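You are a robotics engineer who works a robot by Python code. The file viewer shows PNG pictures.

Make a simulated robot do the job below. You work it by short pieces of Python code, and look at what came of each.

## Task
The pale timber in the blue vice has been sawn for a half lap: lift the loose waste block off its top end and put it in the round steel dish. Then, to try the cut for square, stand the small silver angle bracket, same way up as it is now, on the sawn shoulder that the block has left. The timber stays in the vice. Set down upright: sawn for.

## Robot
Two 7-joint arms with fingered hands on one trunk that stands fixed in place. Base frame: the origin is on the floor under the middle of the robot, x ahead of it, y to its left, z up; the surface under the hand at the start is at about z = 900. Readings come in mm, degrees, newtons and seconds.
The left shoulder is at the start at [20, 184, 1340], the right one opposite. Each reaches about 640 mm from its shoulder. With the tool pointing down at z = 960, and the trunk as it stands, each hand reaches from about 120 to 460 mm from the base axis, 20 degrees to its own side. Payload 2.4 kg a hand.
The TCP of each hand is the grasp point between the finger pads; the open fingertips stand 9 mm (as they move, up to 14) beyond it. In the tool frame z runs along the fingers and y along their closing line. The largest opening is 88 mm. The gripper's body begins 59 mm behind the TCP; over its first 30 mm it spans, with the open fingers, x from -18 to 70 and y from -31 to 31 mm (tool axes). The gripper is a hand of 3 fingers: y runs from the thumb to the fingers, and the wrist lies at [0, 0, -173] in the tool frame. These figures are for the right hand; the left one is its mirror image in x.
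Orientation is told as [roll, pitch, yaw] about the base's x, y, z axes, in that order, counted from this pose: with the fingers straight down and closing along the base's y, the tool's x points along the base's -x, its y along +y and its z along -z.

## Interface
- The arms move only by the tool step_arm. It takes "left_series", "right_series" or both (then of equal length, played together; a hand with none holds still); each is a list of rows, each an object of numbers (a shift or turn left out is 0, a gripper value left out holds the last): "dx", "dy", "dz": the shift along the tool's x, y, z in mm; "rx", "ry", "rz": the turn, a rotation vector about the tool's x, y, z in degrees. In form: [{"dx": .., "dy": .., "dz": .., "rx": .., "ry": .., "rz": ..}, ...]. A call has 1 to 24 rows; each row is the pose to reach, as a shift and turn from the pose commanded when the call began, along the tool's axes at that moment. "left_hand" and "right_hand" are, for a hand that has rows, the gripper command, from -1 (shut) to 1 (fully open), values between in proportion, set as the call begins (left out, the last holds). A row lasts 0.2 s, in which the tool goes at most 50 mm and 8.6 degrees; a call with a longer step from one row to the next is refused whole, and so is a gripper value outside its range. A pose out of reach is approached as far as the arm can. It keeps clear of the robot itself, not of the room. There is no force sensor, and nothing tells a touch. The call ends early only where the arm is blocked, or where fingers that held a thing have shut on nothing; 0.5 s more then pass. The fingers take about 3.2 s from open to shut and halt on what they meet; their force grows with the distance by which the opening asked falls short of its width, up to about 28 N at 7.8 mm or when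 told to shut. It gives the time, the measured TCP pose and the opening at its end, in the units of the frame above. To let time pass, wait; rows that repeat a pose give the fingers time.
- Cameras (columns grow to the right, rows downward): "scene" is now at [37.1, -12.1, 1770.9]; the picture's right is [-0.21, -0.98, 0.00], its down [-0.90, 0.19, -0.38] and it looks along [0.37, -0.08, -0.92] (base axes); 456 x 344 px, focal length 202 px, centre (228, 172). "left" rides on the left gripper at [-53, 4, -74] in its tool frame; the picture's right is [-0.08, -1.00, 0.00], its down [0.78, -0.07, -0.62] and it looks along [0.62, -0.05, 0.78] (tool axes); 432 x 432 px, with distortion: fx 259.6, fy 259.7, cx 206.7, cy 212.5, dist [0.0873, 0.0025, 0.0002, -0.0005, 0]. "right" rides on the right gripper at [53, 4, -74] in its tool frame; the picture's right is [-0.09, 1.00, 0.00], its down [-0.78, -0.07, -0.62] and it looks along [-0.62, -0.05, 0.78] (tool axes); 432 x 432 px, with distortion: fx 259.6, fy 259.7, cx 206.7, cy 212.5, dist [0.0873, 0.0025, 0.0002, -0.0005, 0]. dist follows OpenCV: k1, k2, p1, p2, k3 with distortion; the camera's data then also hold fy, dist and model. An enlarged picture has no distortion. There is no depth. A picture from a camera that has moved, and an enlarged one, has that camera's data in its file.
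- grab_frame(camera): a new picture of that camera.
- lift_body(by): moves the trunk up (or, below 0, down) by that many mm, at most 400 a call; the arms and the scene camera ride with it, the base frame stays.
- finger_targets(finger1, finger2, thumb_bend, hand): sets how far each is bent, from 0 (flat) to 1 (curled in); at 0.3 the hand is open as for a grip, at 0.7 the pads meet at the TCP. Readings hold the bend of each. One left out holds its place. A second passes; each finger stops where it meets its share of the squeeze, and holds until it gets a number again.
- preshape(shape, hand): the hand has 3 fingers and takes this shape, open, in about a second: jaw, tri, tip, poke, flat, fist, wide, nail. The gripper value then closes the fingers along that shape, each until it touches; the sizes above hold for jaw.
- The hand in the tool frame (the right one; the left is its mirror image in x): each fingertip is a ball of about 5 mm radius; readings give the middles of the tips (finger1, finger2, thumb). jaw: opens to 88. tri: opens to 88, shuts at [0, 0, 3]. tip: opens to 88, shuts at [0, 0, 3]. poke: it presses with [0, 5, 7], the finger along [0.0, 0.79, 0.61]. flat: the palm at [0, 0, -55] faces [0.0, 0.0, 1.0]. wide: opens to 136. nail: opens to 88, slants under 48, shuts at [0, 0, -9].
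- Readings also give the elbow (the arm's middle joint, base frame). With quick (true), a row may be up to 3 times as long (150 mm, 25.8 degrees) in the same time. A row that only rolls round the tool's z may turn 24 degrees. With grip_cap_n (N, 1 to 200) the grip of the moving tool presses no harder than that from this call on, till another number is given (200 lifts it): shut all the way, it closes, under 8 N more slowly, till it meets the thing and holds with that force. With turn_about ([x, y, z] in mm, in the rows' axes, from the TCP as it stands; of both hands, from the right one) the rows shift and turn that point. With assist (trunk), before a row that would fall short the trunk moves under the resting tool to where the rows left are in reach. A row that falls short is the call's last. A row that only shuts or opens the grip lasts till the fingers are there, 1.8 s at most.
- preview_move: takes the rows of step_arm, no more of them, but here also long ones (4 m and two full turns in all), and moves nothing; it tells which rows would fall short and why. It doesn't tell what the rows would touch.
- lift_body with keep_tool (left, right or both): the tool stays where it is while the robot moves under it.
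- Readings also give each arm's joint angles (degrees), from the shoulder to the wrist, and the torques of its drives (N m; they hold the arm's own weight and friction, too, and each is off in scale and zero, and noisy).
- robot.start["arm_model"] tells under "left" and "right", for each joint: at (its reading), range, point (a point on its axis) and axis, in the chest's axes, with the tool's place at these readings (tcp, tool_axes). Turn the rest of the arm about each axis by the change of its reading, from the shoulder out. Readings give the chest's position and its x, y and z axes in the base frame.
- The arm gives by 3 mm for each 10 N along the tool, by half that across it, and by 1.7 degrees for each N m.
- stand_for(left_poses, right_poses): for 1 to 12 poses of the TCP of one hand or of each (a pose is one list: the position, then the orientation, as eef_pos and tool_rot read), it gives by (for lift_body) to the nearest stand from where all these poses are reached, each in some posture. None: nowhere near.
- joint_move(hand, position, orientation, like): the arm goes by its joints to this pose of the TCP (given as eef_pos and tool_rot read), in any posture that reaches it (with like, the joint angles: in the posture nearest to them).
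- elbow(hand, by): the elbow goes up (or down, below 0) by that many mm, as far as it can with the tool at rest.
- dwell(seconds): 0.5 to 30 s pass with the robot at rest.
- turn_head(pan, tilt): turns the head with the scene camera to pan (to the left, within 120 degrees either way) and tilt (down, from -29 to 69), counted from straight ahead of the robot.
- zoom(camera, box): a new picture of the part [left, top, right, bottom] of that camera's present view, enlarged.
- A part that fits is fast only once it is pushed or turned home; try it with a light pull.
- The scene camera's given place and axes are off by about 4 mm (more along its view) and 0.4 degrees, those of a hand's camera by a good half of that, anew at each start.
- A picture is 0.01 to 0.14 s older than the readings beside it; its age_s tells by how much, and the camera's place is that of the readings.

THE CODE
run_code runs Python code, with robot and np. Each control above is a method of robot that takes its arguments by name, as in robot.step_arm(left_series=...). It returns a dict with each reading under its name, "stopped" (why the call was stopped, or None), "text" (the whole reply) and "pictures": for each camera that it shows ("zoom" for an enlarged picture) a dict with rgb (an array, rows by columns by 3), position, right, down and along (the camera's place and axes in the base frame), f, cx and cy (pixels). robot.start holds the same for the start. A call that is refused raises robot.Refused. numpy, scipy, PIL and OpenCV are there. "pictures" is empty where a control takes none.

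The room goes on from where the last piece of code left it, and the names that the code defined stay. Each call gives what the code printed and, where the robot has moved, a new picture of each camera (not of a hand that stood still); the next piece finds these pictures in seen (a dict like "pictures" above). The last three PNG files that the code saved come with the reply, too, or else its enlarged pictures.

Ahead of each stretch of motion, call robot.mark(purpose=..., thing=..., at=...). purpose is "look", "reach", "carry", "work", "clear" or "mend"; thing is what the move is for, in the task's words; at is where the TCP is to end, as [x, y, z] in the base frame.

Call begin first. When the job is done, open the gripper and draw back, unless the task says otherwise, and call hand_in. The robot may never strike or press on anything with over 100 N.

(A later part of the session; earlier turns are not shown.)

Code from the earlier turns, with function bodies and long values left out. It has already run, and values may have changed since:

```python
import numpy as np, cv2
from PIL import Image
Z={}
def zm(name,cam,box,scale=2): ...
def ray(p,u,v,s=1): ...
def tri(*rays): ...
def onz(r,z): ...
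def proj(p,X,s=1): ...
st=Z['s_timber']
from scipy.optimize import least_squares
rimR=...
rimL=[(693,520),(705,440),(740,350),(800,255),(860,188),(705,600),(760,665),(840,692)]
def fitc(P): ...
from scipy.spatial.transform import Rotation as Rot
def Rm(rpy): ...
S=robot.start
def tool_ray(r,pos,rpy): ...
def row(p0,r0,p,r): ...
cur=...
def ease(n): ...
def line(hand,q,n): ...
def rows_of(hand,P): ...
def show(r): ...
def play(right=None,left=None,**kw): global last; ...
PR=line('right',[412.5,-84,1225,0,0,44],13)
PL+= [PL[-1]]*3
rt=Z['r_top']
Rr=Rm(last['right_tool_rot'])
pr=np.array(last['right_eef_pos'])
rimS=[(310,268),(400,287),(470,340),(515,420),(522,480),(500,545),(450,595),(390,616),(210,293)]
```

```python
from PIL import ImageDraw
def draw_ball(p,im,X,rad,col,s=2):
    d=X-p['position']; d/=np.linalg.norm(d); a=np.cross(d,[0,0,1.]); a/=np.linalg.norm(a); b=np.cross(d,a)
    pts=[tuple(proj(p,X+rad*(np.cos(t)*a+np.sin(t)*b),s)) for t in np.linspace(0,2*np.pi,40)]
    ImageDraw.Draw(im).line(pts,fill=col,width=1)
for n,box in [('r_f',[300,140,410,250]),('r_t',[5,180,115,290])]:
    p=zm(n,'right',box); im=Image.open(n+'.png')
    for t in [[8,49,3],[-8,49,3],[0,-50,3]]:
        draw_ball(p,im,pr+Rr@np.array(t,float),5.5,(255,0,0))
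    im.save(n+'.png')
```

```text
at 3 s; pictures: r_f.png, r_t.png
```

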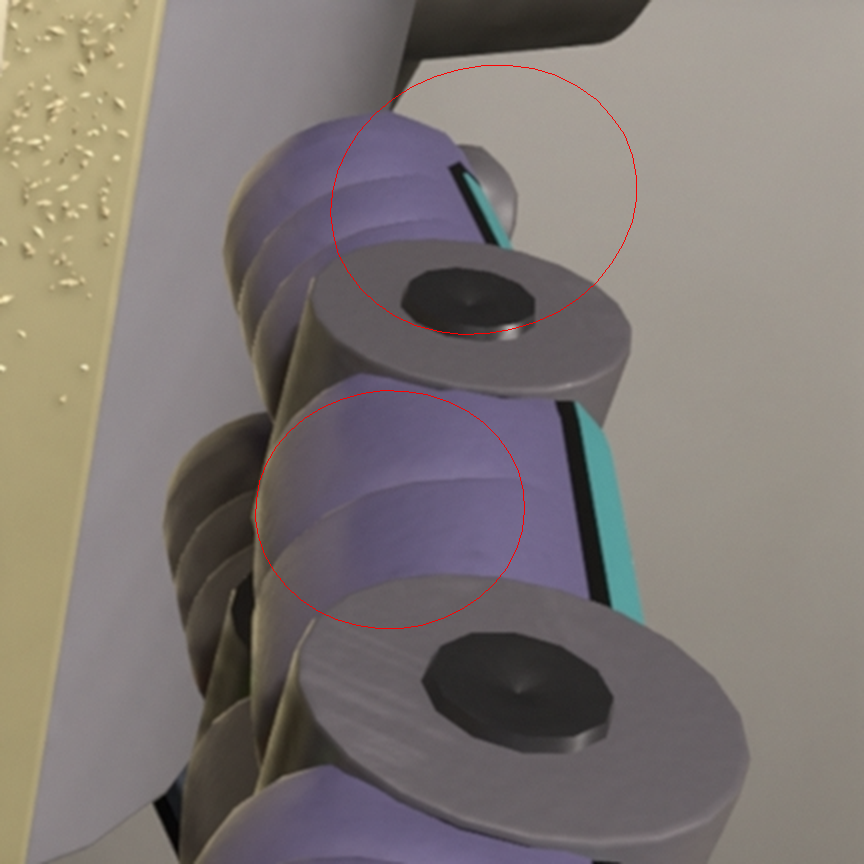

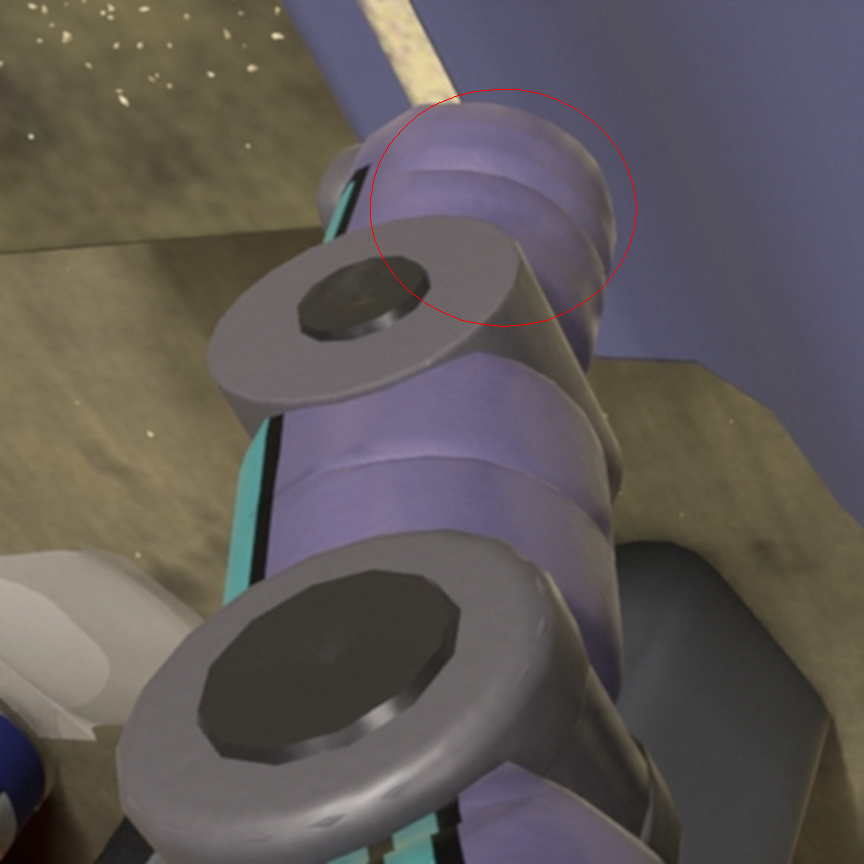

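```python
def corr(p,e):
    M=np.stack([p['right'],p['down'],p['along']],1)
    q=dict(p); q['position']=p['position']+M@e[:3]
    M2=M@Rot.from_rotvec(np.radians(e[3:6])).as_matrix()
    q['right'],q['down'],q['along']=M2.T
    return q
CAM={'s':0,'r':1,'l':2}
def boxpts(b):
    cx,cy,yaw,L,T,T2,zt,zs,zb=b
    u=np.array([-np.sin(np.radians(yaw)),np.cos(np.radians(yaw)),0]); v=np.array([u[1],-u[0],0]); c=np.array([cx,cy,0]); k=np.array([0,0,1.])
    f=lambda a,bb,z:c+a*L/2*u+bb*v+z*k
    return dict(A=f(-1,-T/2,zt),B=f(1,-T/2,zt),C=f(1,T/2,zt),D=f(-1,T/2,zt),E=f(-1,T2-T/2,zt),F=f(1,T2-T/2,zt),G=f(1,-T/2,zs),H=f(-1,-T/2,zs),bn=f(1,-T/2,zb),bf=f(-1,-T/2,zb))
obs={'s_timber':dict(A=(623,181),B=(472,374),C=(355,312),D=(508,120),E=(456,85),F=(299,280),G=(478,491),bn=(484,686),bf=(601,532),hole=(670,342)),
 'r_timber':dict(A=(678,640),D=(755,722),E=(792,765),G=(838,266),bn=(535,54),bf=(333,225),hole=(133,403)),
 'r_top':dict(A=(68,371),B=(789,301),C=(751,617),D=(157,659),E=(184,773),F=(743,730),G=(666,166),H=(175,220),bn=(559,51),bf=(271,85)),
 'l_top':dict(B=(594,161),G=(468,132)),
 's_dish':dict(paper=(509,564),eraser=(598,157)),'r_paper':dict(paper=(732,320),eraser=(576,802),ptip=(134,608)),'s_bench':dict(ptip=(630,296)),
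 'r_bracket':dict(heel=(407,168)),'l_dish':dict(heel=(779,52))}
free=dict(hole=[519,-178,924],paper=[271,-436,902],eraser=[431,-532,904],ptip=[340,-680,904],heel=[387,-297,900])
zpri=dict(paper=1,eraser=3.7,ptip=3.7,heel=0)
sil={'r_f':[([8,49,3],[(223,250),(235,195),(270,152),(320,122),(380,112)]),([-8,49,3],[(163,520),(175,468),(210,432),(260,412)])],
     'r_t':[([0,-50,3],[(615,235),(603,180),(565,135),(510,108),(450,102)])]}
pr1,Rr1=pr.copy(),Rr.copy()
def resid(x,usesil=True):
    E=x[:18].reshape(3,6); P=boxpts(x[18:27]); zb=x[27]; rad=x[28:30]
    for i,k in enumerate(free): P[k]=x[30+3*i:33+3*i]
    res=[]
    for n,o in obs.items():
        p=corr(Z[n],E[CAM[n[0]]])
        for k,uv in o.items():
            dist=np.linalg.norm(P[k]-p['position'])
            sg=np.hypot(2.0,0.5*2*p['f']/dist); sg=np.hypot(sg,0.001*2*p['f'])
            res+=list((proj(p,P[k],2)-uv)/sg)
    for k,h in zpri.items(): res.append((P[k][2]-zb-h)/1.0)
    res.append((zb-900)/3)
    if usesil:
      for n,l in sil.items():
        p=corr(Z[n],E[1])
        for t,pts in l:
            X=pr1+Rr1@np.array(t,float)
            for uv in pts:
                o,d=ray(p,*uv,2); res.append((np.linalg.norm(np.cross(X-o,d))-rad[int(n=='r_t')])/0.8)
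    res+=list((rad-[5.3,5.8])/0.6)
    res+=list(E[0]/[3,3,5,.3,.3,.3])+list(E[1]/[2,2,3,.18,.18,.18])+list(E[2]/[2,2,3,.18,.18,.18])
    return np.array(res)
x0=np.r_[np.zeros(18),413,-82,44,78,40,60,1183,1115,957,900,5.3,5.8,np.ravel(list(free.values()))]
np.set_printoptions(precision=2,suppress=True)
for us in (False,True):
    sol=least_squares(resid,x0,args=(us,)); x=sol.x
    sd=np.sqrt(np.diag(np.linalg.inv(sol.jac.T@sol.jac)))
    print(us,2*sol.cost,len(sol.fun)-len(x)); print(x[:18].reshape(3,6)); print(x[18:30]); print(sd[18:30]); print(x[30:].reshape(-1,3))
    print('centre in tool',Rr.T@(np.array([x[18],x[19],x[24]])-pr))
EC=x[:18].reshape(3,6)
```

```text
False 27.016138169842392 54
[[-3.22  1.45 -2.38 -0.05 -0.31  0.06]
 [ 1.95  0.33 -1.1   0.1   0.15  0.04]
 [ 1.29 -1.22 -0.89 -0.   -0.04  0.05]]
[ 414.01  -77.4    44.72   79.45   39.65   59.31 1182.57 1112.55  955.26
  899.45    5.3     5.8 ]
[1.41 0.95 0.24 0.52 0.54 0.63 2.01 2.25 2.7  2.32 0.6  0.6 ]
[[ 524.33 -171.45  914.51]
 [ 274.06 -436.1   900.44]
 [ 442.19 -539.19  903.1 ]
 [ 349.53 -681.42  903.17]
 [ 386.52 -294.54  899.42]]
centre in tool [-4.61  4.1  42.41]
True 31.99499266356786 68
[[-2.9   1.8  -1.84 -0.08 -0.27  0.13]
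 [ 3.09 -0.5  -2.73  0.11  0.03  0.09]
 [ 2.24 -0.03  0.55 -0.03 -0.05  0.05]]
[ 411.96  -77.98   44.65   79.05   39.44   59.01 1183.97 1114.27  957.42
  900.79    5.38    5.99]
[0.64 0.53 0.22 0.44 0.52 0.59 1.17 1.46 2.   2.1  0.45 0.46]
[[ 521.81 -171.88  916.69]
 [ 272.15 -435.56  901.81]
 [ 439.89 -538.8   904.45]
 [ 347.14 -680.86  904.51]
 [ 384.58 -294.36  900.88]]
centre in tool [-2.74  5.11 41.  ]
at 3 s; pictures: none, as the robot has not moved
```

```python
cur['right']=np.array([413.2,-83.6,1225,0,0,44.0])
c=cur['right'].copy(); q=np.array([412.0,-78.0,1176,0,0,44.7])
n=6; s=ease(n); s2=np.r_[ease(3),1,1,1]
P=[]
for a,b in zip(s,s2):
    p=c+(q-c)*b; p[2]=c[2]+(q[2]-c[2])*a; P.append(p)
robot.mark(purpose='reach',thing='loose waste block',at=[412,-78,1176])
r=play(right=P)
```

```text
stopped None
clock 4.7
right_eef_pos [411.9, -78.6, 1175.6]
right_tool_rot [0.1, -0.2, 44.5]
right_width 88.3
right_bend [0.3, 0.3, 0.3]
right_fingertips [[7.7, 48.4, 3.0], [-8.7, 49.0, 2.9], [-0.4, -49.3, 3.3]]
right_joint angles [126.3, -23.6, -8.4, 71.0, -154.9, 57.0, 45.6]
right_joint torques [5.35, 1.36, -1.62, -2.27, -0.08, 0.0, -0.01]
right_elbow [211.6, -92.7, 1451.8]
left_eef_pos [274.8, 179.7, 1300.5]
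chest position [-0.0, 0.5, 1338.9]
at 5 s; pictures: scene, right
```

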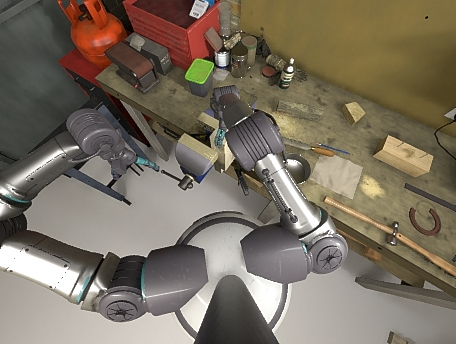

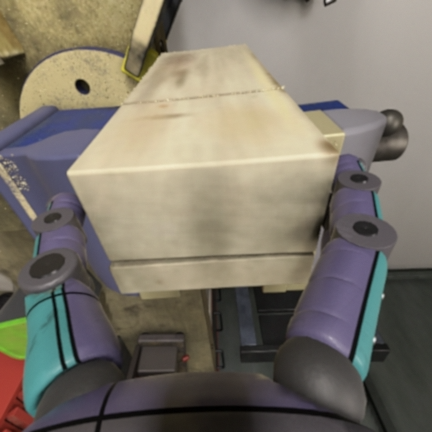

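```python
Z['r_pre']=seen['right']
Image.fromarray(seen['right']['rgb']).resize((864,864),Image.LANCZOS).save('r_pre.png')
pose_pre=(np.array(last['right_eef_pos']),np.array(last['right_tool_rot']))
r=play(right=[cur['right'].copy()],right_hand=-1,grip_cap_n=15)
p=robot.grab_frame(camera='right')['pictures']['right']; Z['r_grip']=p
Image.fromarray(p['rgb']).resize((864,864),Image.LANCZOS).save('r_grip.png')
```

```text
stopped None
clock 5.8
right_eef_pos [412.2, -78.8, 1175.7]
right_tool_rot [0.1, -0.2, 44.5]
right_width 78.8
right_bend [0.35, 0.35, 0.35]
right_fingertips [[8.2, 44.2, 4.2], [-8.0, 42.8, 3.4], [0.3, -44.2, 3.4]]
right_joint angles [126.3, -23.5, -8.5, 70.9, -155.0, 57.1, 45.6]
right_joint torques [5.5, 1.42, -0.91, -1.96, 0.04, 0.08, -0.02]
right_elbow [211.6, -92.7, 1451.8]
left_eef_pos [275.0, 179.6, 1300.5]
chest position [0.1, 0.4, 1338.9]
at 6 s; pictures: scene, right, r_pre.png, r_grip.png
```

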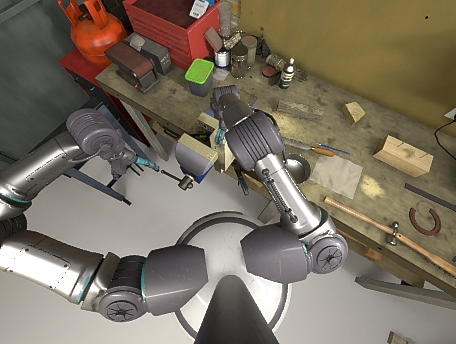

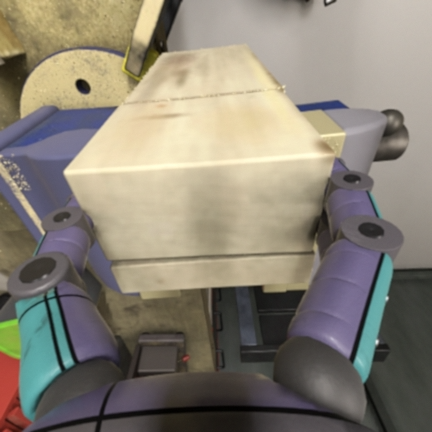

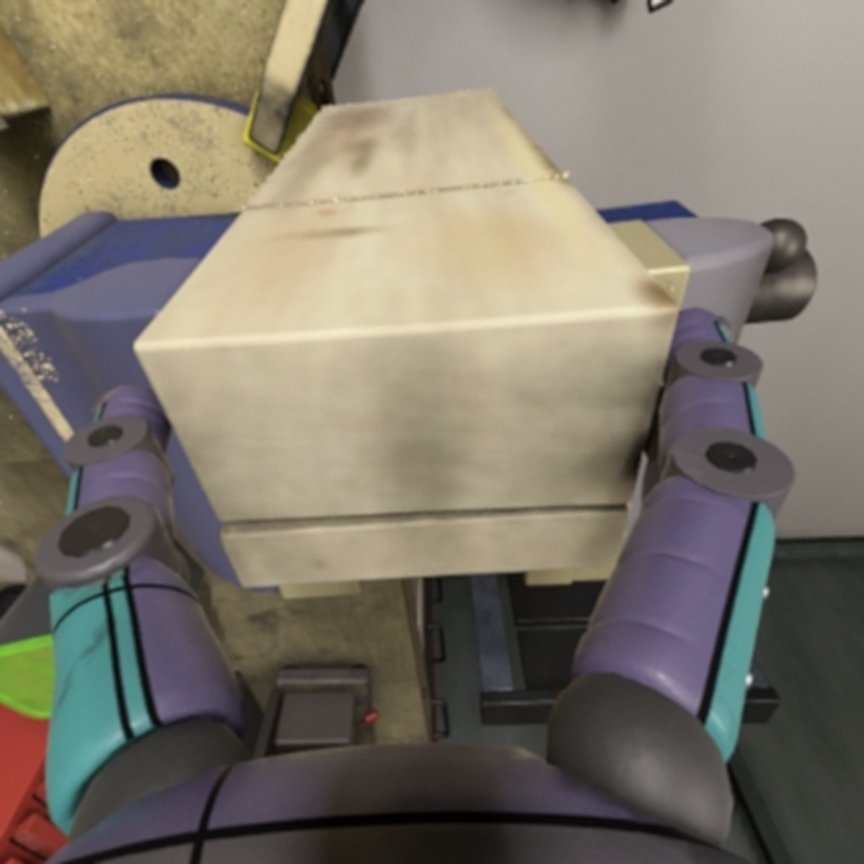

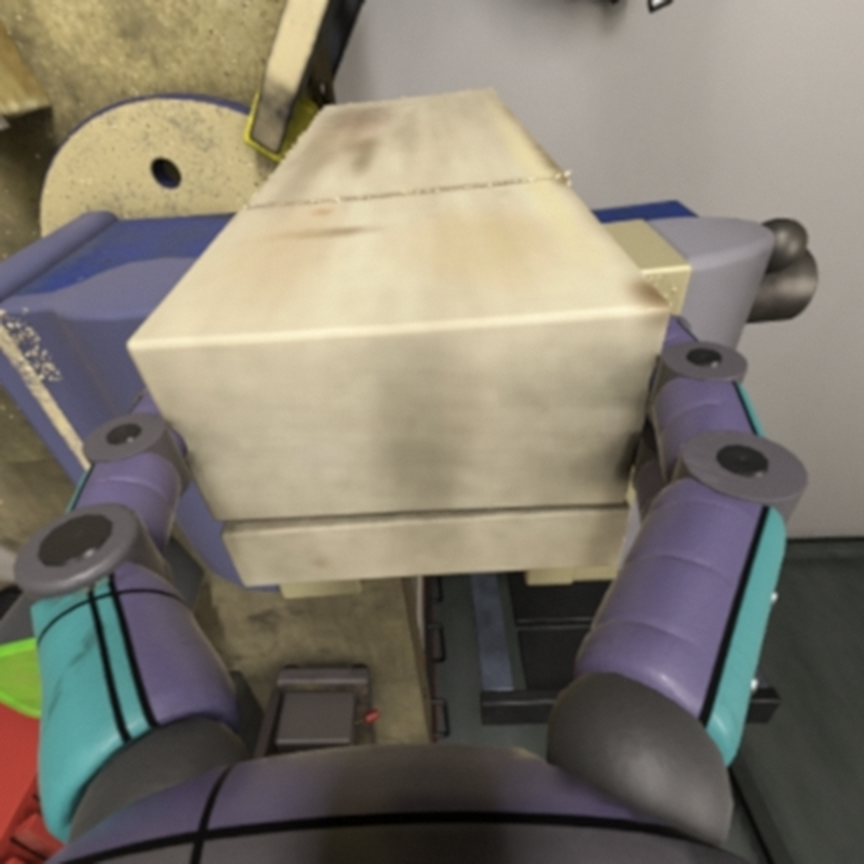

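```python
zc=lambda n: corr(Z[n],EC[CAM[n[0]]])
for z in [930,935,940,945,950]:
    cR=fitc([onz(ray(zc('r_dish'),*a,2),z) for a in rimR])[0]
    PL=np.array([onz(ray(zc('l_dish'),*a,2),z) for a in rimL])
    print(z,cR,fitc([onz(ray(zc('s_dish'),*a,2),z) for a in rimS])[0],np.linalg.norm(PL[:,:2]-cR[:2],axis=1)-cR[2])
V=np.array([np.cos(np.radians(44.7)),np.sin(np.radians(44.7)),0]); U=np.array([-V[1],V[0],0])
c=cur['right'].copy()
P=[c+np.r_[-V*a+[0,0,b],0,0,0] for a,b in [(0,3),(1,10),(4,19),(7,24)]]
robot.mark(purpose='carry',thing='loose waste block',at=[327,-367,965])
r=play(right=P)
```

```text
930 [ 329.17 -367.48   76.66] [ 329.79 -370.8    76.18] [ -5.49  -7.74  -9.23  -9.97 -10.41  -1.82   1.86   5.06]
935 [ 327.8  -367.02   75.89] [ 328.04 -368.65   75.73] [-3.52 -4.81 -5.55 -5.86 -6.21 -1.16  0.92  2.76]
940 [ 326.43 -366.56   75.11] [ 326.29 -366.5    75.27] [-1.37 -1.76 -1.83 -1.75 -2.02 -0.27  0.19  0.64]
945 [ 325.06 -366.1    74.34] [ 324.54 -364.34   74.82] [ 0.95  1.39  1.95  2.38  2.17  0.85 -0.29 -1.3 ]
950 [ 323.7  -365.64   73.56] [ 322.79 -362.19   74.37] [ 3.44  4.65  5.77  6.51  6.36  2.19 -0.53 -3.02]
stopped None
clock 6.9
right_eef_pos [407.2, -85.2, 1199.8]
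right_tool_rot [0.0, -0.2, 44.5]
right_width 77.6
right_bend [0.35, 0.35, 0.35]
right_fingertips [[8.2, 44.2, 4.2], [-8.0, 42.8, 3.4], [0.3, -44.2, 3.4]]
right_joint angles [130.6, -23.4, -8.4, 73.1, -154.6, 59.4, 44.5]
right_joint torques [5.85, 1.85, -1.56, -2.4, -0.04, 0.05, -0.03]
right_elbow [208.1, -91.9, 1463.7]
left_eef_pos [274.9, 179.7, 1300.5]
chest position [-0.0, 0.4, 1338.9]
at 7 s; pictures: scene, right
```

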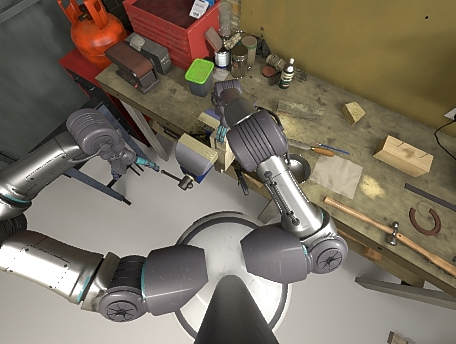

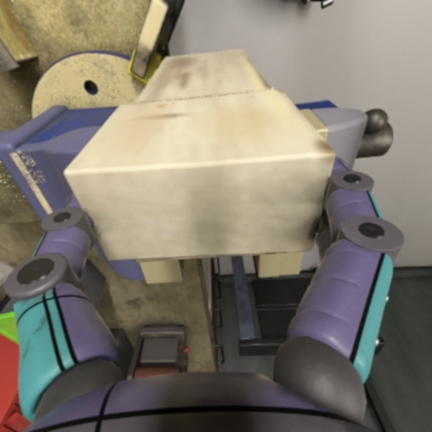

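```python
def bez(C,t):
    C=[np.array(c,float) for c in C]
    while len(C)>1: C=[a*(1-t)+b*t for a,b in zip(C[:-1],C[1:])]
    return C[0]
def sm(x): x=np.clip(x,0,1); return x*x*(3-2*x)
def trap(n,k=3):
    w=np.minimum(np.minimum(np.arange(1,n+1),np.arange(n,0,-1)),k).astype(float); return np.cumsum(w)/w.sum()
def curve(ctrl,rot,n,r0=0,r1=0,k=4):
    c=cur['right']; C=[c[:3]]+ctrl
    T=np.linspace(0,1,400); X=np.array([bez(C,t) for t in T]); L=np.r_[0,np.cumsum(np.linalg.norm(np.diff(X,axis=0),axis=1))]
    s=trap(n,k); w=np.r_[np.zeros(r0),trap(n-r0-r1,3),np.ones(r1)]
    return [np.r_[bez(C,np.interp(a*L[-1],L,T)),c[3:]+(np.array(rot)-c[3:])*b] for a,b in zip(s,w)]
def steps(P):
    A=np.array([cur['right']]+list(P)); return np.linalg.norm(np.diff(A[:,:3],axis=0),axis=1).max(),np.abs(np.diff(A[:,3:],axis=0)).max()
P=curve([[345,-150,1208],[323,-369,1200],[323,-369,1015]],[0,0,-48],18,r0=3,r1=1)
print(np.array(P),steps(P))
pv=robot.preview_move(right_series=rows_of('right',P+[np.array([323,-369,962,0,0,-48])]))['text']; print(pv)
if pv.startswith('every row'):
    robot.mark(purpose='carry',thing='loose waste block',at=[323,-369,964])
    r=play(right=P)
```

```text
[[ 402.64  -87.99 1200.54    0.      0.     44.7 ]
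 [ 394.76  -98.84 1201.37    0.      0.     44.7 ]
 [ 384.67 -116.28 1201.96    0.      0.     44.7 ]
 [ 373.53 -140.73 1201.49    0.      0.     42.12]
 [ 364.27 -165.89 1199.53    0.      0.     36.98]
 [ 356.39 -191.34 1195.96    0.      0.     29.25]
 [ 349.6  -216.79 1190.6     0.      0.     21.53]
 [ 343.72 -241.95 1183.19    0.      0.     13.8 ]
 [ 338.64 -266.47 1173.43    0.      0.      6.08]
 [ 334.32 -289.88 1160.97    0.      0.     -1.65]
 [ 330.72 -311.54 1145.49    0.      0.     -9.38]
 [ 327.85 -330.62 1126.8     0.      0.    -17.1 ]
 [ 325.71 -346.26 1105.09    0.      0.    -24.83]
 [ 324.26 -357.84 1080.9     0.      0.    -32.55]
 [ 323.41 -365.19 1055.08    0.      0.    -40.27]
 [ 323.09 -368.09 1035.14    0.      0.    -45.42]
 [ 323.01 -368.9  1021.72    0.      0.    -48.  ]
 [ 323.   -369.   1015.      0.      0.    -48.  ]] (np.float64(26.880950514821183), np.float64(7.7250000000000085))
every row is in reach
right fingertips at the last pose, as now bent (base frame): [[350.0, -335.0, 958.0], [361.0, -347.0, 958.0], [290.0, -399.0, 959.0]]
stopped None
clock 11.0
right_eef_pos [322.4, -370.6, 1015.6]
right_tool_rot [-0.1, 0.1, -48.0]
right_width 77.6
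right_bend [0.35, 0.35, 0.35]
right_fingertips [[8.2, 44.2, 4.2], [-8.0, 42.8, 3.4], [0.3, -44.2, 3.4]]
right_joint angles [100.0, 11.7, -32.0, 80.1, -122.8, 35.9, 68.9]
right_joint torques [5.84, -0.4, -2.06, -1.52, -0.05, 0.06, -0.04]
right_elbow [251.2, -245.6, 1357.8]
left_eef_pos [275.0, 179.5, 1300.5]
chest position [0.3, -1.9, 1340.2]
at 11 s; pictures: scene, right
```

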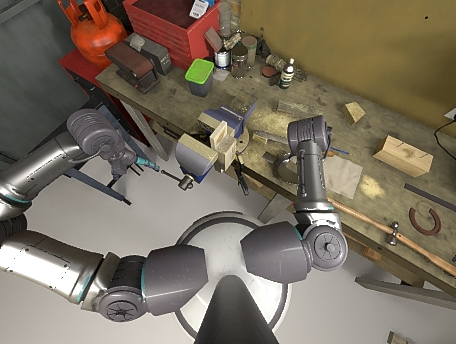

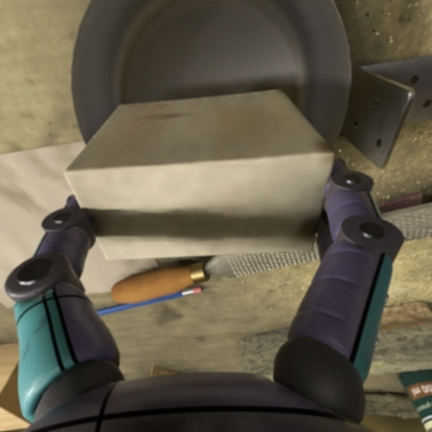

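```python
def zm(name,cam,box,scale=2,gain=1.0):
    p=robot.zoom(camera=cam,box=box)['pictures']['zoom']
    Z[name]=p
    a=(255*(p['rgb']/255.)**(1/gain)).astype(np.uint8)
    im=Image.fromarray(a); im=im.resize((im.width*scale,im.height*scale),Image.LANCZOS); im.save(name+'.png')
    return p
pose_dish=(np.array(last['right_eef_pos']),np.array(last['right_tool_rot']))
zm('r_dish2','right',[55,0,365,310],gain=1.5)
zm('r_br2','right',[312,50,432,170],gain=1.7)
zm('s_sh','scene',[200,110,310,190])
```

```text
at 11 s; pictures: r_dish2.png, r_br2.png, s_sh.png
```

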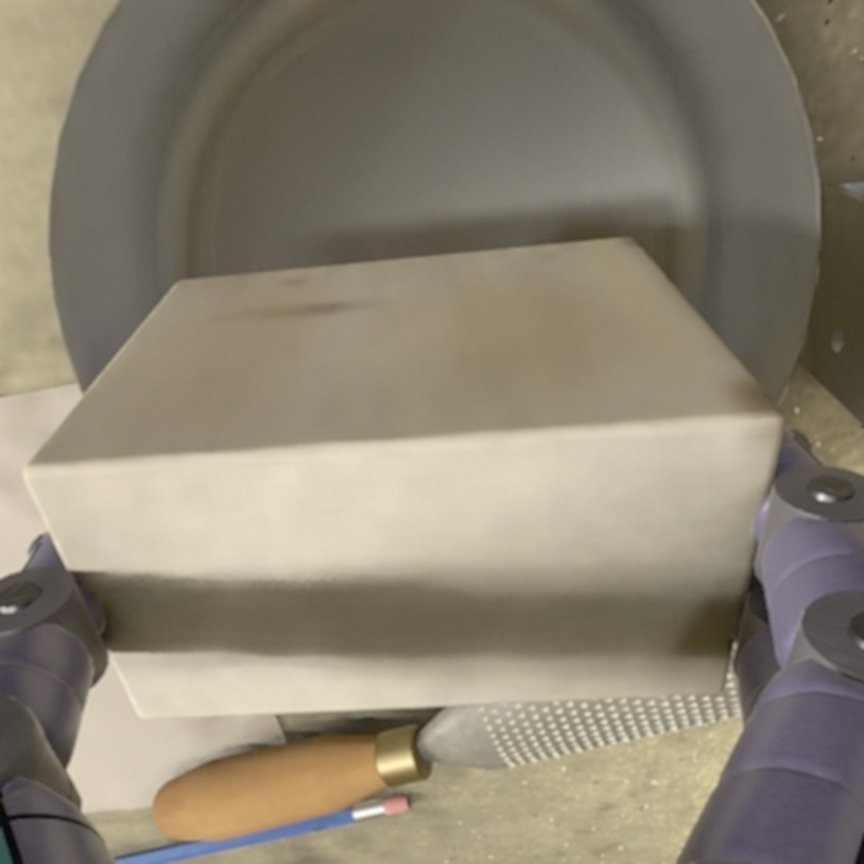

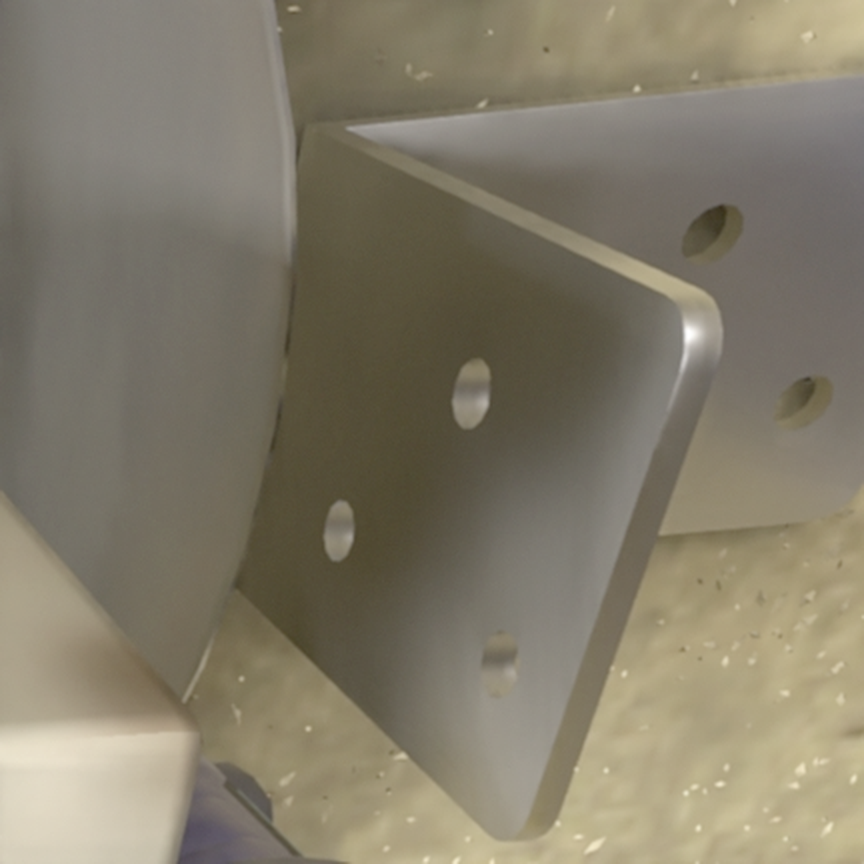

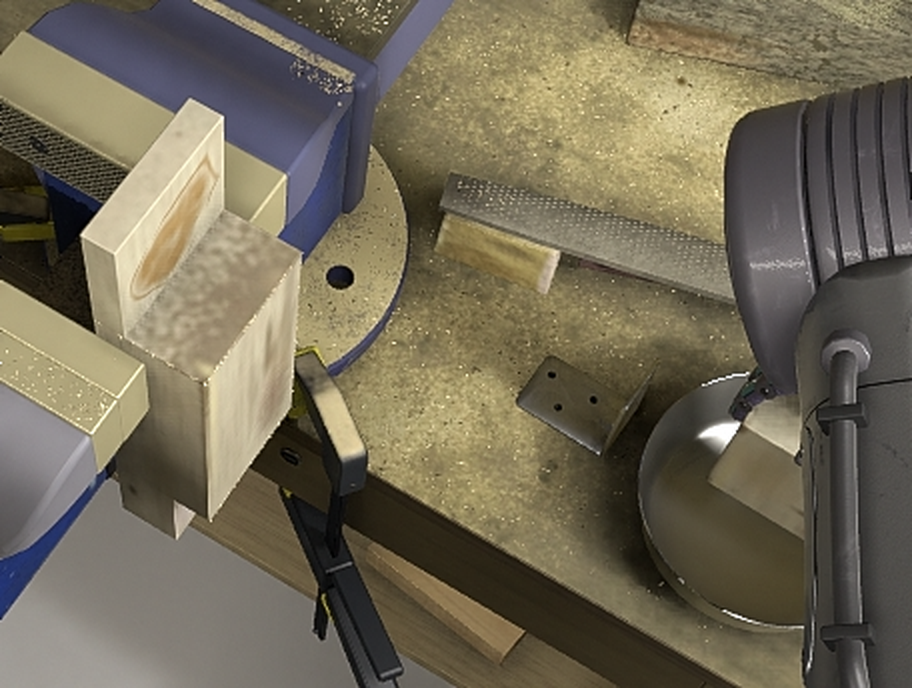

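```python
obs['r_bracket'].update(h1=(551,449),h2=(533,608),u1=(348,361),u2=(243,411),u3=(249,516))
obs['r_br2']=dict(heel=(305,126),h1=(713,232),h2=(804,402),u1=(471,394),u2=(339,531),u3=(499,664))
obs['s_sh']=dict(heel=(603,455),h1=(558,407),h2=(552,374),hole=(340,277),G=(206,380),H=(300,252),E=(190,98),F=(81,237))
obs['r_dish2']=dict(eraser=(396,806))
obs['r_pre']=dict(A=(134,347),B=(679,309),hole=(165,173),G=(566,177),H=(243,209),bn=(491,89),bf=(323,107),E=(243,587))
free.update(h1=[415,-280,903],h2=[440,-285,903],u1=[392,-303,940],u2=[402,-313,920],u3=[405,-315,950])
zpri.update(h1=2.5,h2=2.5)
x0=np.r_[x[:30],np.ravel(list(free.values()))]
sol=least_squares(resid,x0,loss='soft_l1'); x=sol.x
sd=np.sqrt(np.diag(np.linalg.inv(sol.jac.T@sol.jac)))
print(2*sol.cost,len(sol.fun)-len(x),np.abs(sol.fun).max()); print(x[:18].reshape(3,6)); print(x[18:30]); print(sd[18:30])
F=dict(zip(free,x[30:].reshape(-1,3))); print(F)
EC=x[:18].reshape(3,6)
rim2=[(103,0),(70,95),(50,210),(55,300),(80,385),(757,0),(795,80),(818,180),(817,270),(800,355)]
for z in [936,939,942,945]:
    print(z,fitc([onz(ray(zc('r_dish'),*a,2),z) for a in rimR])[0],fitc([onz(ray(zc('r_dish2'),*a,2),z) for a in rim2])[:2])
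# block in hand
p=zc('r_dish2'); Rr=Rm(pose_dish[1]); pr=pose_dish[0]
ob={(1,-1,0):(24,466),(1,1,0):(783,419),(-1,1,0):(724,692),(-1,-1,0):(142,718),(1,-1,1):(178,281),(1,1,1):(630,237)}
def rb_(y):
    R=Rot.from_rotvec(y[3:6],degrees=True).as_matrix()
    return np.r_[np.concatenate([proj(p,pr+Rr@(y[:3]+R@(np.array(k)*[y[6]/2,x[21]/2,y[7]])),2)-uv for k,uv in ob.items()])]
s_=least_squares(rb_,[0,0,-8,0,0,0,39.5,70]); print(s_.x,s_.fun)
```

```text
43.69746958178725 111 2.0817947465318385
[[-3.77  1.77 -2.16 -0.06 -0.14  0.11]
 [ 2.83 -0.82 -3.65  0.   -0.06  0.07]
 [ 2.65  0.36  0.12 -0.03  0.02  0.1 ]]
[ 412.03  -78.65   44.7    79.07   39.52   59.02 1184.28 1115.01  958.35
  901.76    5.53    5.76]
[0.6  0.48 0.22 0.47 0.58 0.58 1.18 1.51 2.24 1.75 0.48 0.46]
{'hole': array([ 521.3 , -173.3 ,  918.24]), 'paper': array([ 272.06, -436.68,  902.8 ]), 'eraser': array([ 440.09, -540.39,  905.76]), 'ptip': array([ 347.02, -682.29,  905.49]), 'heel': array([ 384.65, -295.88,  901.55]), 'h1': array([ 419.48, -279.46,  904.21]), 'h2': array([ 440.39, -282.  ,  904.35]), 'u1': array([ 391.47, -304.83,  940.06]), 'u2': array([ 401.88, -316.52,  926.43]), 'u3': array([ 403.04, -316.48,  952.62])}
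936 [ 327.74 -368.08   75.88] (array([ 327.47, -368.99,   78.04]), np.float64(1.1092435770391376))
939 [ 326.91 -367.8    75.42] (array([ 326.77, -368.12,   76.54]), np.float64(1.0879182088499988))
942 [ 326.09 -367.51   74.95] (array([ 326.07, -367.25,   75.04]), np.float64(1.0665928418103476))
945 [ 325.26 -367.23   74.49] (array([ 325.37, -366.38,   73.54]), np.float64(1.0452674720066))
[-0.21  1.87 -6.68  0.43  0.05  0.65 39.8  67.58] [-0.35  3.79  2.1  -3.56 -5.61 -3.69 -1.68  3.27  3.12 -3.38  3.23  3.83]
at 11 s; pictures: none, as the robot has not moved
```

```python
c=cur['right'].copy()
P=[np.array([323+0.5*min(1,i/2),-369+1*min(1,i/2),z,0,0,-48]) for i,z in enumerate([1010,999,986,975,968,964.5,963])]
robot.mark(purpose='carry',thing='loose waste block',at=[323.5,-368,963])
r=play(right=P)
zm('r_dish3','right',[55,0,365,310],gain=1.5)
```

```text
stopped None
clock 12.6
right_eef_pos [322.5, -369.2, 965.6]
right_tool_rot [0.1, 0.0, -47.9]
right_width 77.6
right_bend [0.35, 0.35, 0.35]
right_fingertips [[7.8, 42.3, 4.1], [-8.0, 42.8, 3.4], [0.3, -44.2, 3.4]]
right_joint angles [88.6, 13.3, -29.4, 68.9, -120.2, 35.1, 70.8]
right_joint torques [4.67, 0.16, -0.54, -0.59, 0.05, -0.08, -0.05]
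right_elbow [247.9, -252.6, 1310.0]
left_eef_pos [273.9, 179.9, 1299.1]
chest position [0.4, 0.1, 1340.1]
at 13 s; pictures: scene, right, r_dish3.png
```

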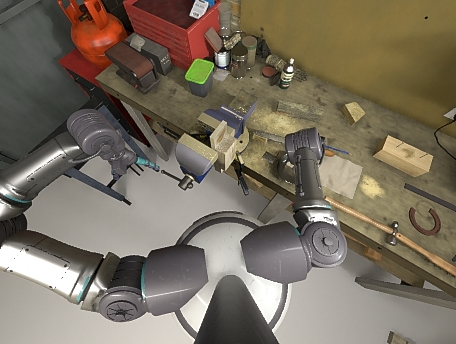

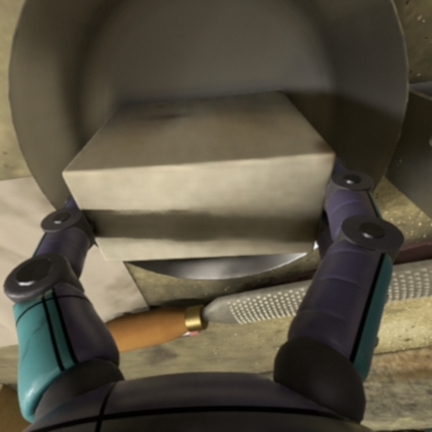

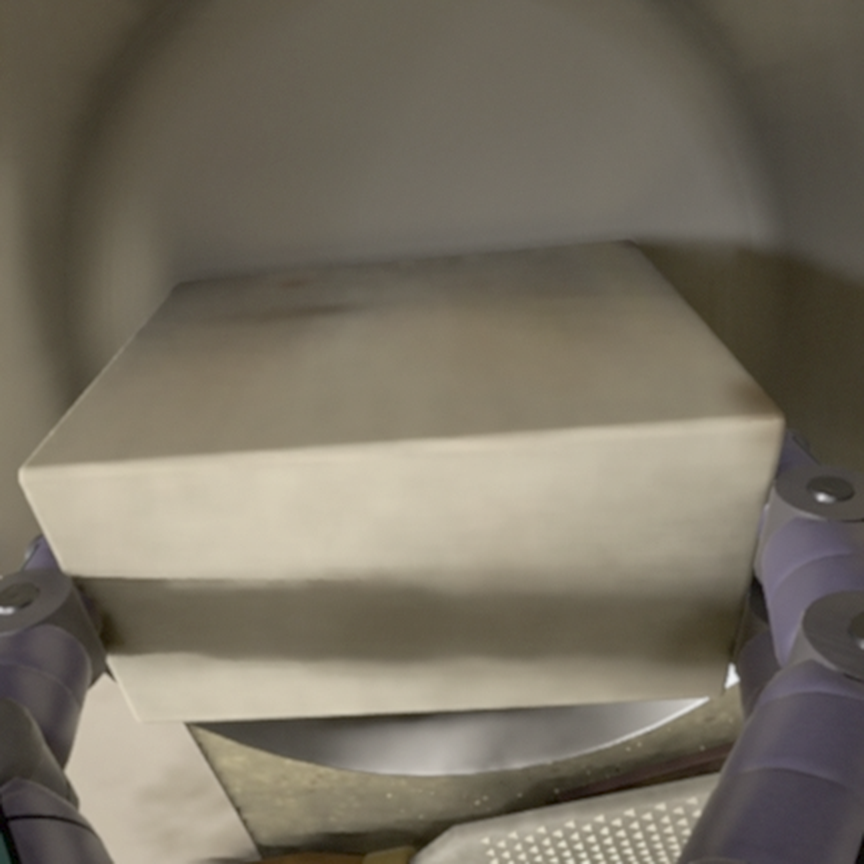

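```python
robot.mark(purpose='clear',thing='loose waste block',at=[323.5,-368,998])
c=cur['right'].copy()
P=[np.r_[c[:2],z,c[3:]] for z in [963.5,964,964.5,965,968,977,990,998]]
r=play(right=P,right_hand=1)
Z['r_rel']=r['pictures']['right']; Image.fromarray(Z['r_rel']['rgb']).save('r_rel.png')
if r['stopped'] is None and r['right_width']>85:
    P=curve([[370,-332,1004],[398.5,-309.9,1000],[398.5,-309.9,983]],[0,0,-48],9,k=3)
    pv=robot.preview_move(right_series=rows_of('right',P+[np.array([398.5,-309.9,946,0,0,-48])]))['text']; print(pv)
    if pv.startswith('every row'):
        robot.mark(purpose='reach',thing='small silver angle bracket',at=[398.5,-309.9,949])
        r=play(right=P,right_hand=-0.5)
```

```text
stopped None
clock 15.5
right_eef_pos [323.8, -370.6, 998.8]
right_tool_rot [-0.1, 0.1, -47.9]
right_width 88.0
right_bend [0.3, 0.29, 0.3]
right_fingertips [[8.0, 49.3, 3.0], [-8.4, 49.8, 4.7], [-0.2, -50.1, 3.0]]
right_joint angles [95.8, 11.7, -31.9, 76.3, -120.6, 36.3, 68.9]
right_joint torques [5.81, -0.68, -1.95, -0.94, -0.02, -0.04, -0.05]
right_elbow [254.4, -244.7, 1339.4]
left_eef_pos [276.1, 179.0, 1299.2]
chest position [0.7, 0.2, 1339.2]
Traceback (most recent call last):
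  File "code20", line 6, in <module>
    Z['r_rel']=r['pictures']['right']; Image.fromarray(Z['r_rel']['rgb']).save('r_rel.png')
               ~~~~~~~~~~~~~^^^^^^^^^
KeyError: 'right'
at 15 s; pictures: scene, right
```

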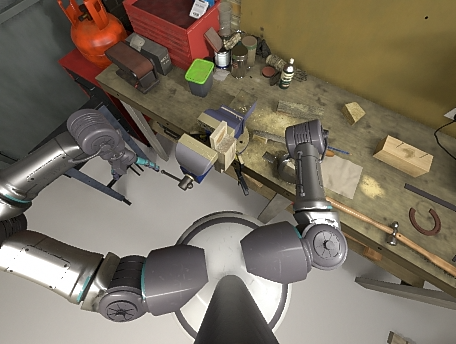

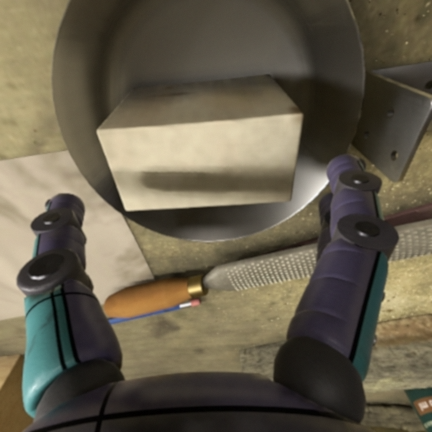

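```python
Z['r_rel']=seen['right']
cur['right']=np.array([323.3,-369.9,998.6,0,0,-48])
P=curve([[370,-332,1004],[398.5,-309.9,1000],[398.5,-309.9,983]],[0,0,-48],10,k=3)
pv=robot.preview_move(right_series=rows_of('right',P+[np.array([398.5,-309.9,946,0,0,-48])]))['text']; print(pv)
if pv.startswith('every row'):
    robot.mark(purpose='reach',thing='small silver angle bracket',at=[398.5,-309.9,949])
    r=play(right=P,right_hand=-0.55)
    zm('r_br3','right',[90,30,390,330],gain=1.4)
```

```text
every row is in reach
right fingertips at the last pose, as now bent (base frame): [[429.0, -270.0, 943.0], [441.0, -282.0, 942.0], [361.0, -343.0, 943.0]]
stopped None
clock 17.7
right_eef_pos [398.0, -308.8, 982.9]
right_tool_rot [-0.1, 0.1, -47.9]
right_width 20.6
right_bend [0.61, 0.61, 0.61]
right_fingertips [[7.6, 15.7, 2.7], [-8.0, 15.1, 3.4], [0.0, -16.0, 2.5]]
right_joint angles [83.3, 2.1, -38.4, 49.7, -123.8, 48.3, 96.2]
right_joint torques [6.22, 0.52, -1.6, -1.29, 0.05, -0.11, -0.06]
right_elbow [252.9, -209.4, 1293.7]
left_eef_pos [276.1, 178.9, 1299.2]
chest position [0.7, 0.1, 1339.2]
at 18 s; pictures: scene, right, r_br3.png
```

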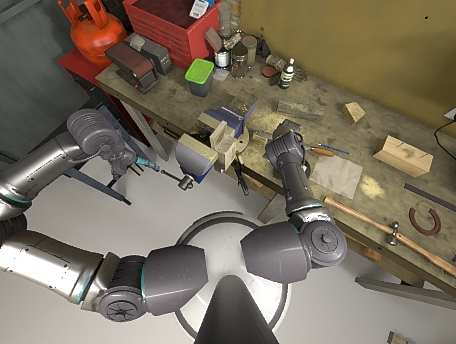

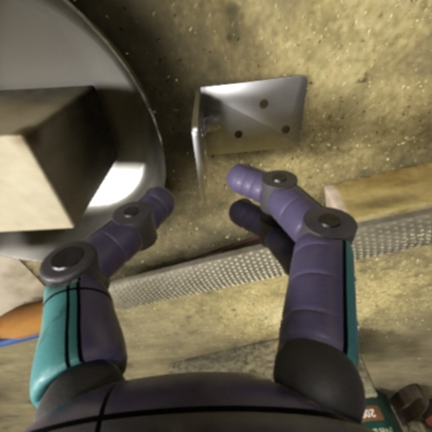

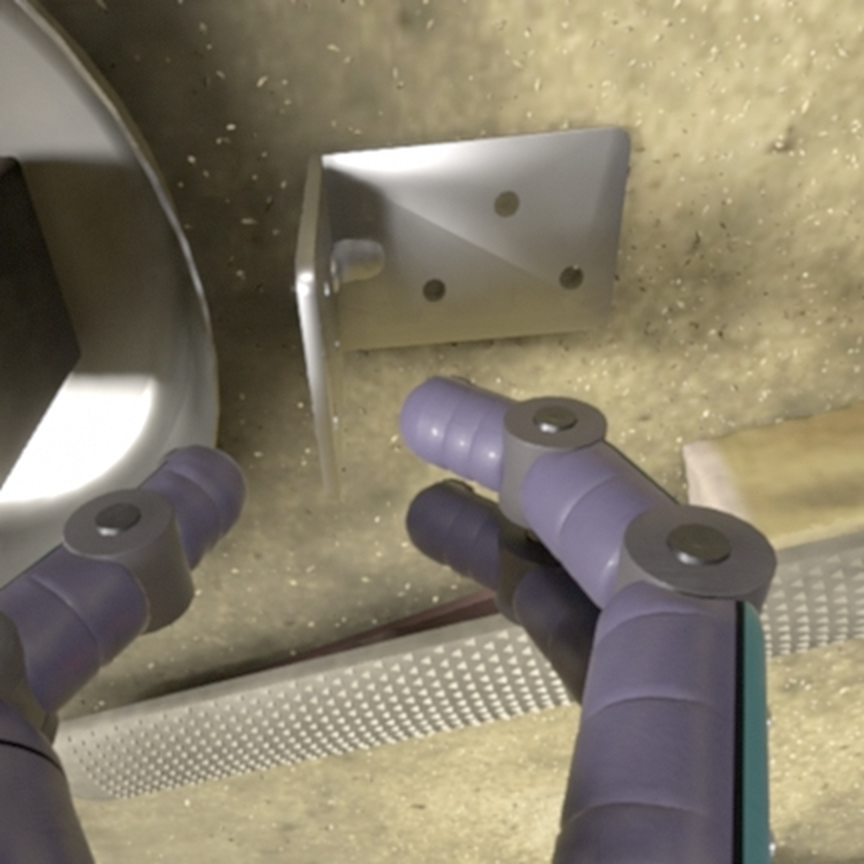

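```python
obs['r_br3']=dict(heel=(311,157),h1=(506,204),h2=(571,277))
x0=x.copy()
sol=least_squares(resid,x0,loss='soft_l1'); x=sol.x
print(2*sol.cost,len(sol.fun)-len(x),np.abs(sol.fun).max()); print(x[:18].reshape(3,6)); print(x[18:30])
F=dict(zip(free,x[30:].reshape(-1,3))); EC=x[:18].reshape(3,6)
pr=np.array(last['right_eef_pos']); Rr=Rm(last['right_tool_rot']); p=zc('r_br3')
T=lambda X:Rr.T@(X-pr)
for k in ['heel','h1','h2','u1','u2','u3']: print(k,F[k],T(F[k]))
zb=x[27]
for n,uv,z in [('in near',(322,156),zb+2.5),('toe near',(631,126),zb+2.5),('in far',(345,351),zb+2.5),('toe far',(609,329),zb+2.5),('top near',(304,288),zb+59.5),('top far',(331,497),zb+59.5)]:
    X=onz(ray(p,*uv,2),z); print(n,X,T(X))
pf=corr(seen['right'],EC[1])
for n,pp,uv,s,xs in [('th tip',p,(208,485),2,0),('f1 tip',p,(442,418),2,8),('f2 tip',p,(443,520),2,-8),('th dip',p,(118,518),2,7),('th pip',pf,(66,258),1,8.5),('f dip',p,(555,418),2,14.5),('f pip',p,(698,543),2,15.5)]:
    o,d=tool_ray(ray(pp,*uv,s),pr,last['right_tool_rot']); print(n,o+d*(xs-o[0])/d[0])
print('block corners',T(onz(ray(pf,21,133),972.5)),T(onz(ray(pf,73,228),972.5)))
print('rim',T(onz(ray(p,218,400,2),942)),T(onz(ray(p,208,310,2),942)))
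```

```text
51.868211594075056 117 2.1205936515913306
[[-3.64  1.84 -2.08 -0.03 -0.15  0.16]
 [ 2.42 -0.8  -3.55 -0.03 -0.06  0.12]
 [ 2.94  0.07  0.24  0.03  0.01  0.02]]
[ 412.47  -78.79   44.64   79.17   39.57   59.07 1184.11 1114.77  958.42
  900.23    5.72    5.63]
heel [ 385.68 -296.15  899.96] [17.5  -0.52 82.97]
h1 [ 420.8  -279.57  902.58] [ 6.26 36.65 80.27]
h2 [ 441.91 -282.11  902.7 ] [-9.77 50.61 80.09]
u1 [ 392.54 -305.    938.23] [ 6.4  -1.43 44.68]
u2 [ 403.04 -316.82  924.48] [-9.43 -1.53 58.41]
u3 [ 403.98 -316.8   951.25] [-10.    -0.87  31.63]
in near [ 387.81 -294.63  902.73] [17.2   2.08 80.2 ]
toe near [ 430.07 -256.14  902.73] [17.43 59.24 80.1 ]
in far [ 415.43 -323.68  902.73] [-22.86   3.09  80.13]
toe far [ 457.68 -285.11  902.73] [-22.57  60.31  80.03]
top near [ 388.73 -297.85  959.73] [14.3  0.5 23.2]
top far [ 412.22 -323.36  959.73] [-20.37   0.83  23.14]
th tip [  0.   -11.99  -0.28]
f1 tip [ 8.   16.17 -1.98]
f2 tip [-8.   16.41 -0.12]
th dip [  7.   -17.83 -15.  ]
th pip [  8.5  -28.48 -33.6 ]
f dip [ 14.5   25.43 -14.19]
f pip [ 15.5   31.22 -34.03]
block corners [ 23.19 -55.45  10.54] [-19.06 -56.18  10.46]
rim [-11.09 -18.05  40.91] [  5.11 -16.64  40.94]
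at 18 s; pictures: none, as the robot has not moved
```

```python
cur['right']=np.array([398.2,-309.1,983,0,0,-47.9])
P=line('right',[399.7,-311.0,951.5,0,0,-47.5],5)
robot.mark(purpose='reach',thing='small silver angle bracket',at=[399.7,-311,951.5])
r=play(right=P,right_hand=-0.68)
zm('r_br4','right',[90,30,390,330],gain=1.4)
pose_b4=(np.array(last['right_eef_pos']),np.array(last['right_tool_rot']))
```

```text
stopped None
clock 19.0
right_eef_pos [400.3, -311.2, 950.6]
right_tool_rot [-0.1, 0.2, -47.9]
right_width 13.3
right_bend [0.64, 0.64, 0.64]
right_fingertips [[8.2, 11.4, 3.2], [-8.0, 11.8, 3.9], [-0.1, -12.6, 2.6]]
right_joint angles [73.0, 6.0, -40.1, 33.3, -124.3, 50.9, 103.3]
right_joint torques [6.12, 0.77, -1.5, -1.53, 0.0, -0.04, -0.01]
right_elbow [240.0, -226.3, 1253.7]
left_eef_pos [276.1, 179.0, 1299.2]
chest position [0.7, 0.3, 1339.2]
at 19 s; pictures: scene, right, r_br4.png
```

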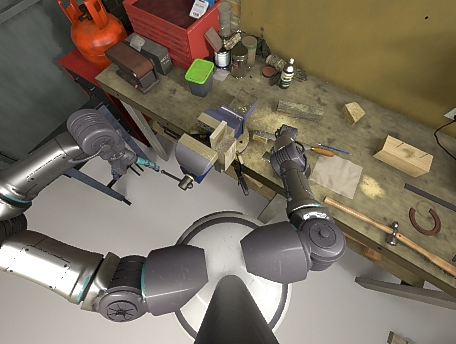

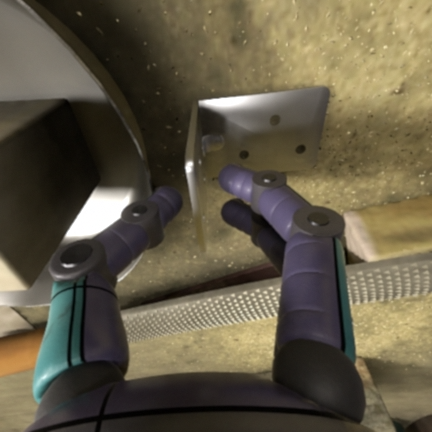

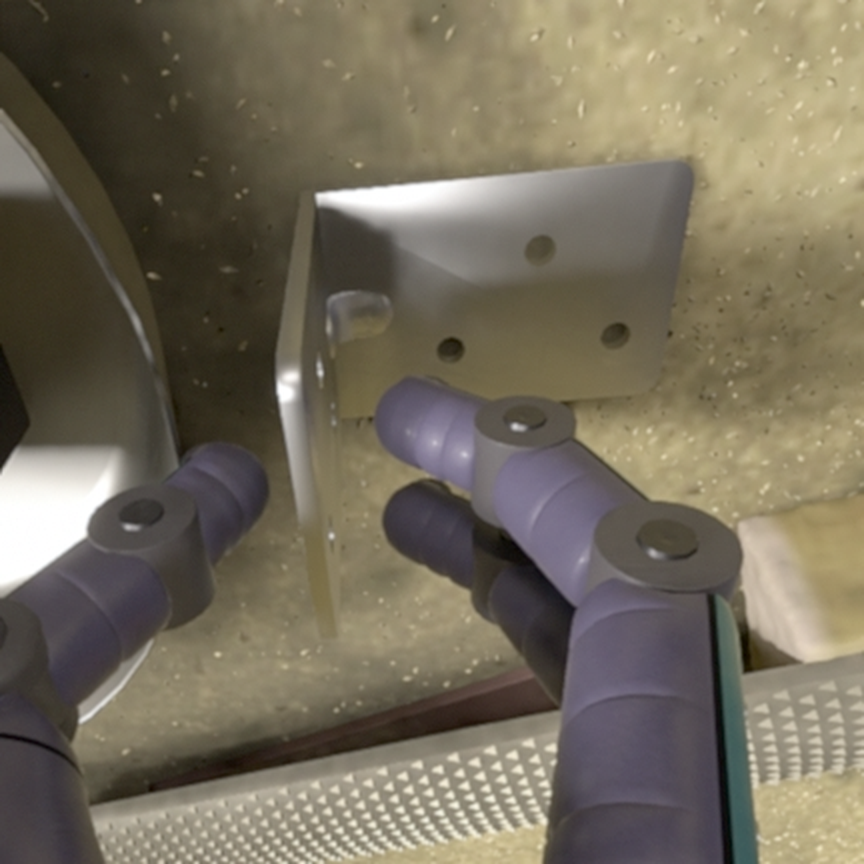

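```python
q=cur['right']+np.array([-0.6,-0.55,0,0,0,0])
r=play(right=[q],right_hand=-1,grip_cap_n=22)
zm('r_br5','right',[90,30,390,330],gain=1.4)
pose_b5=(np.array(last['right_eef_pos']),np.array(last['right_tool_rot']))
```

```text
stopped None
clock 20.1
right_eef_pos [400.0, -311.4, 950.9]
right_tool_rot [-0.1, 0.1, -47.9]
right_width 0.0
right_bend [0.71, 0.71, 0.71]
right_fingertips [[7.6, 4.2, 3.6], [-7.5, 3.6, 3.2], [-0.7, -4.9, 2.0]]
right_joint angles [73.2, 6.0, -40.0, 34.0, -124.1, 50.5, 102.7]
right_joint torques [5.78, 0.87, -1.4, -1.63, -0.02, -0.03, -0.03]
right_elbow [239.0, -227.6, 1252.0]
left_eef_pos [276.2, 178.9, 1299.2]
chest position [0.8, 0.1, 1339.2]
at 20 s; pictures: scene, right, r_br5.png
```

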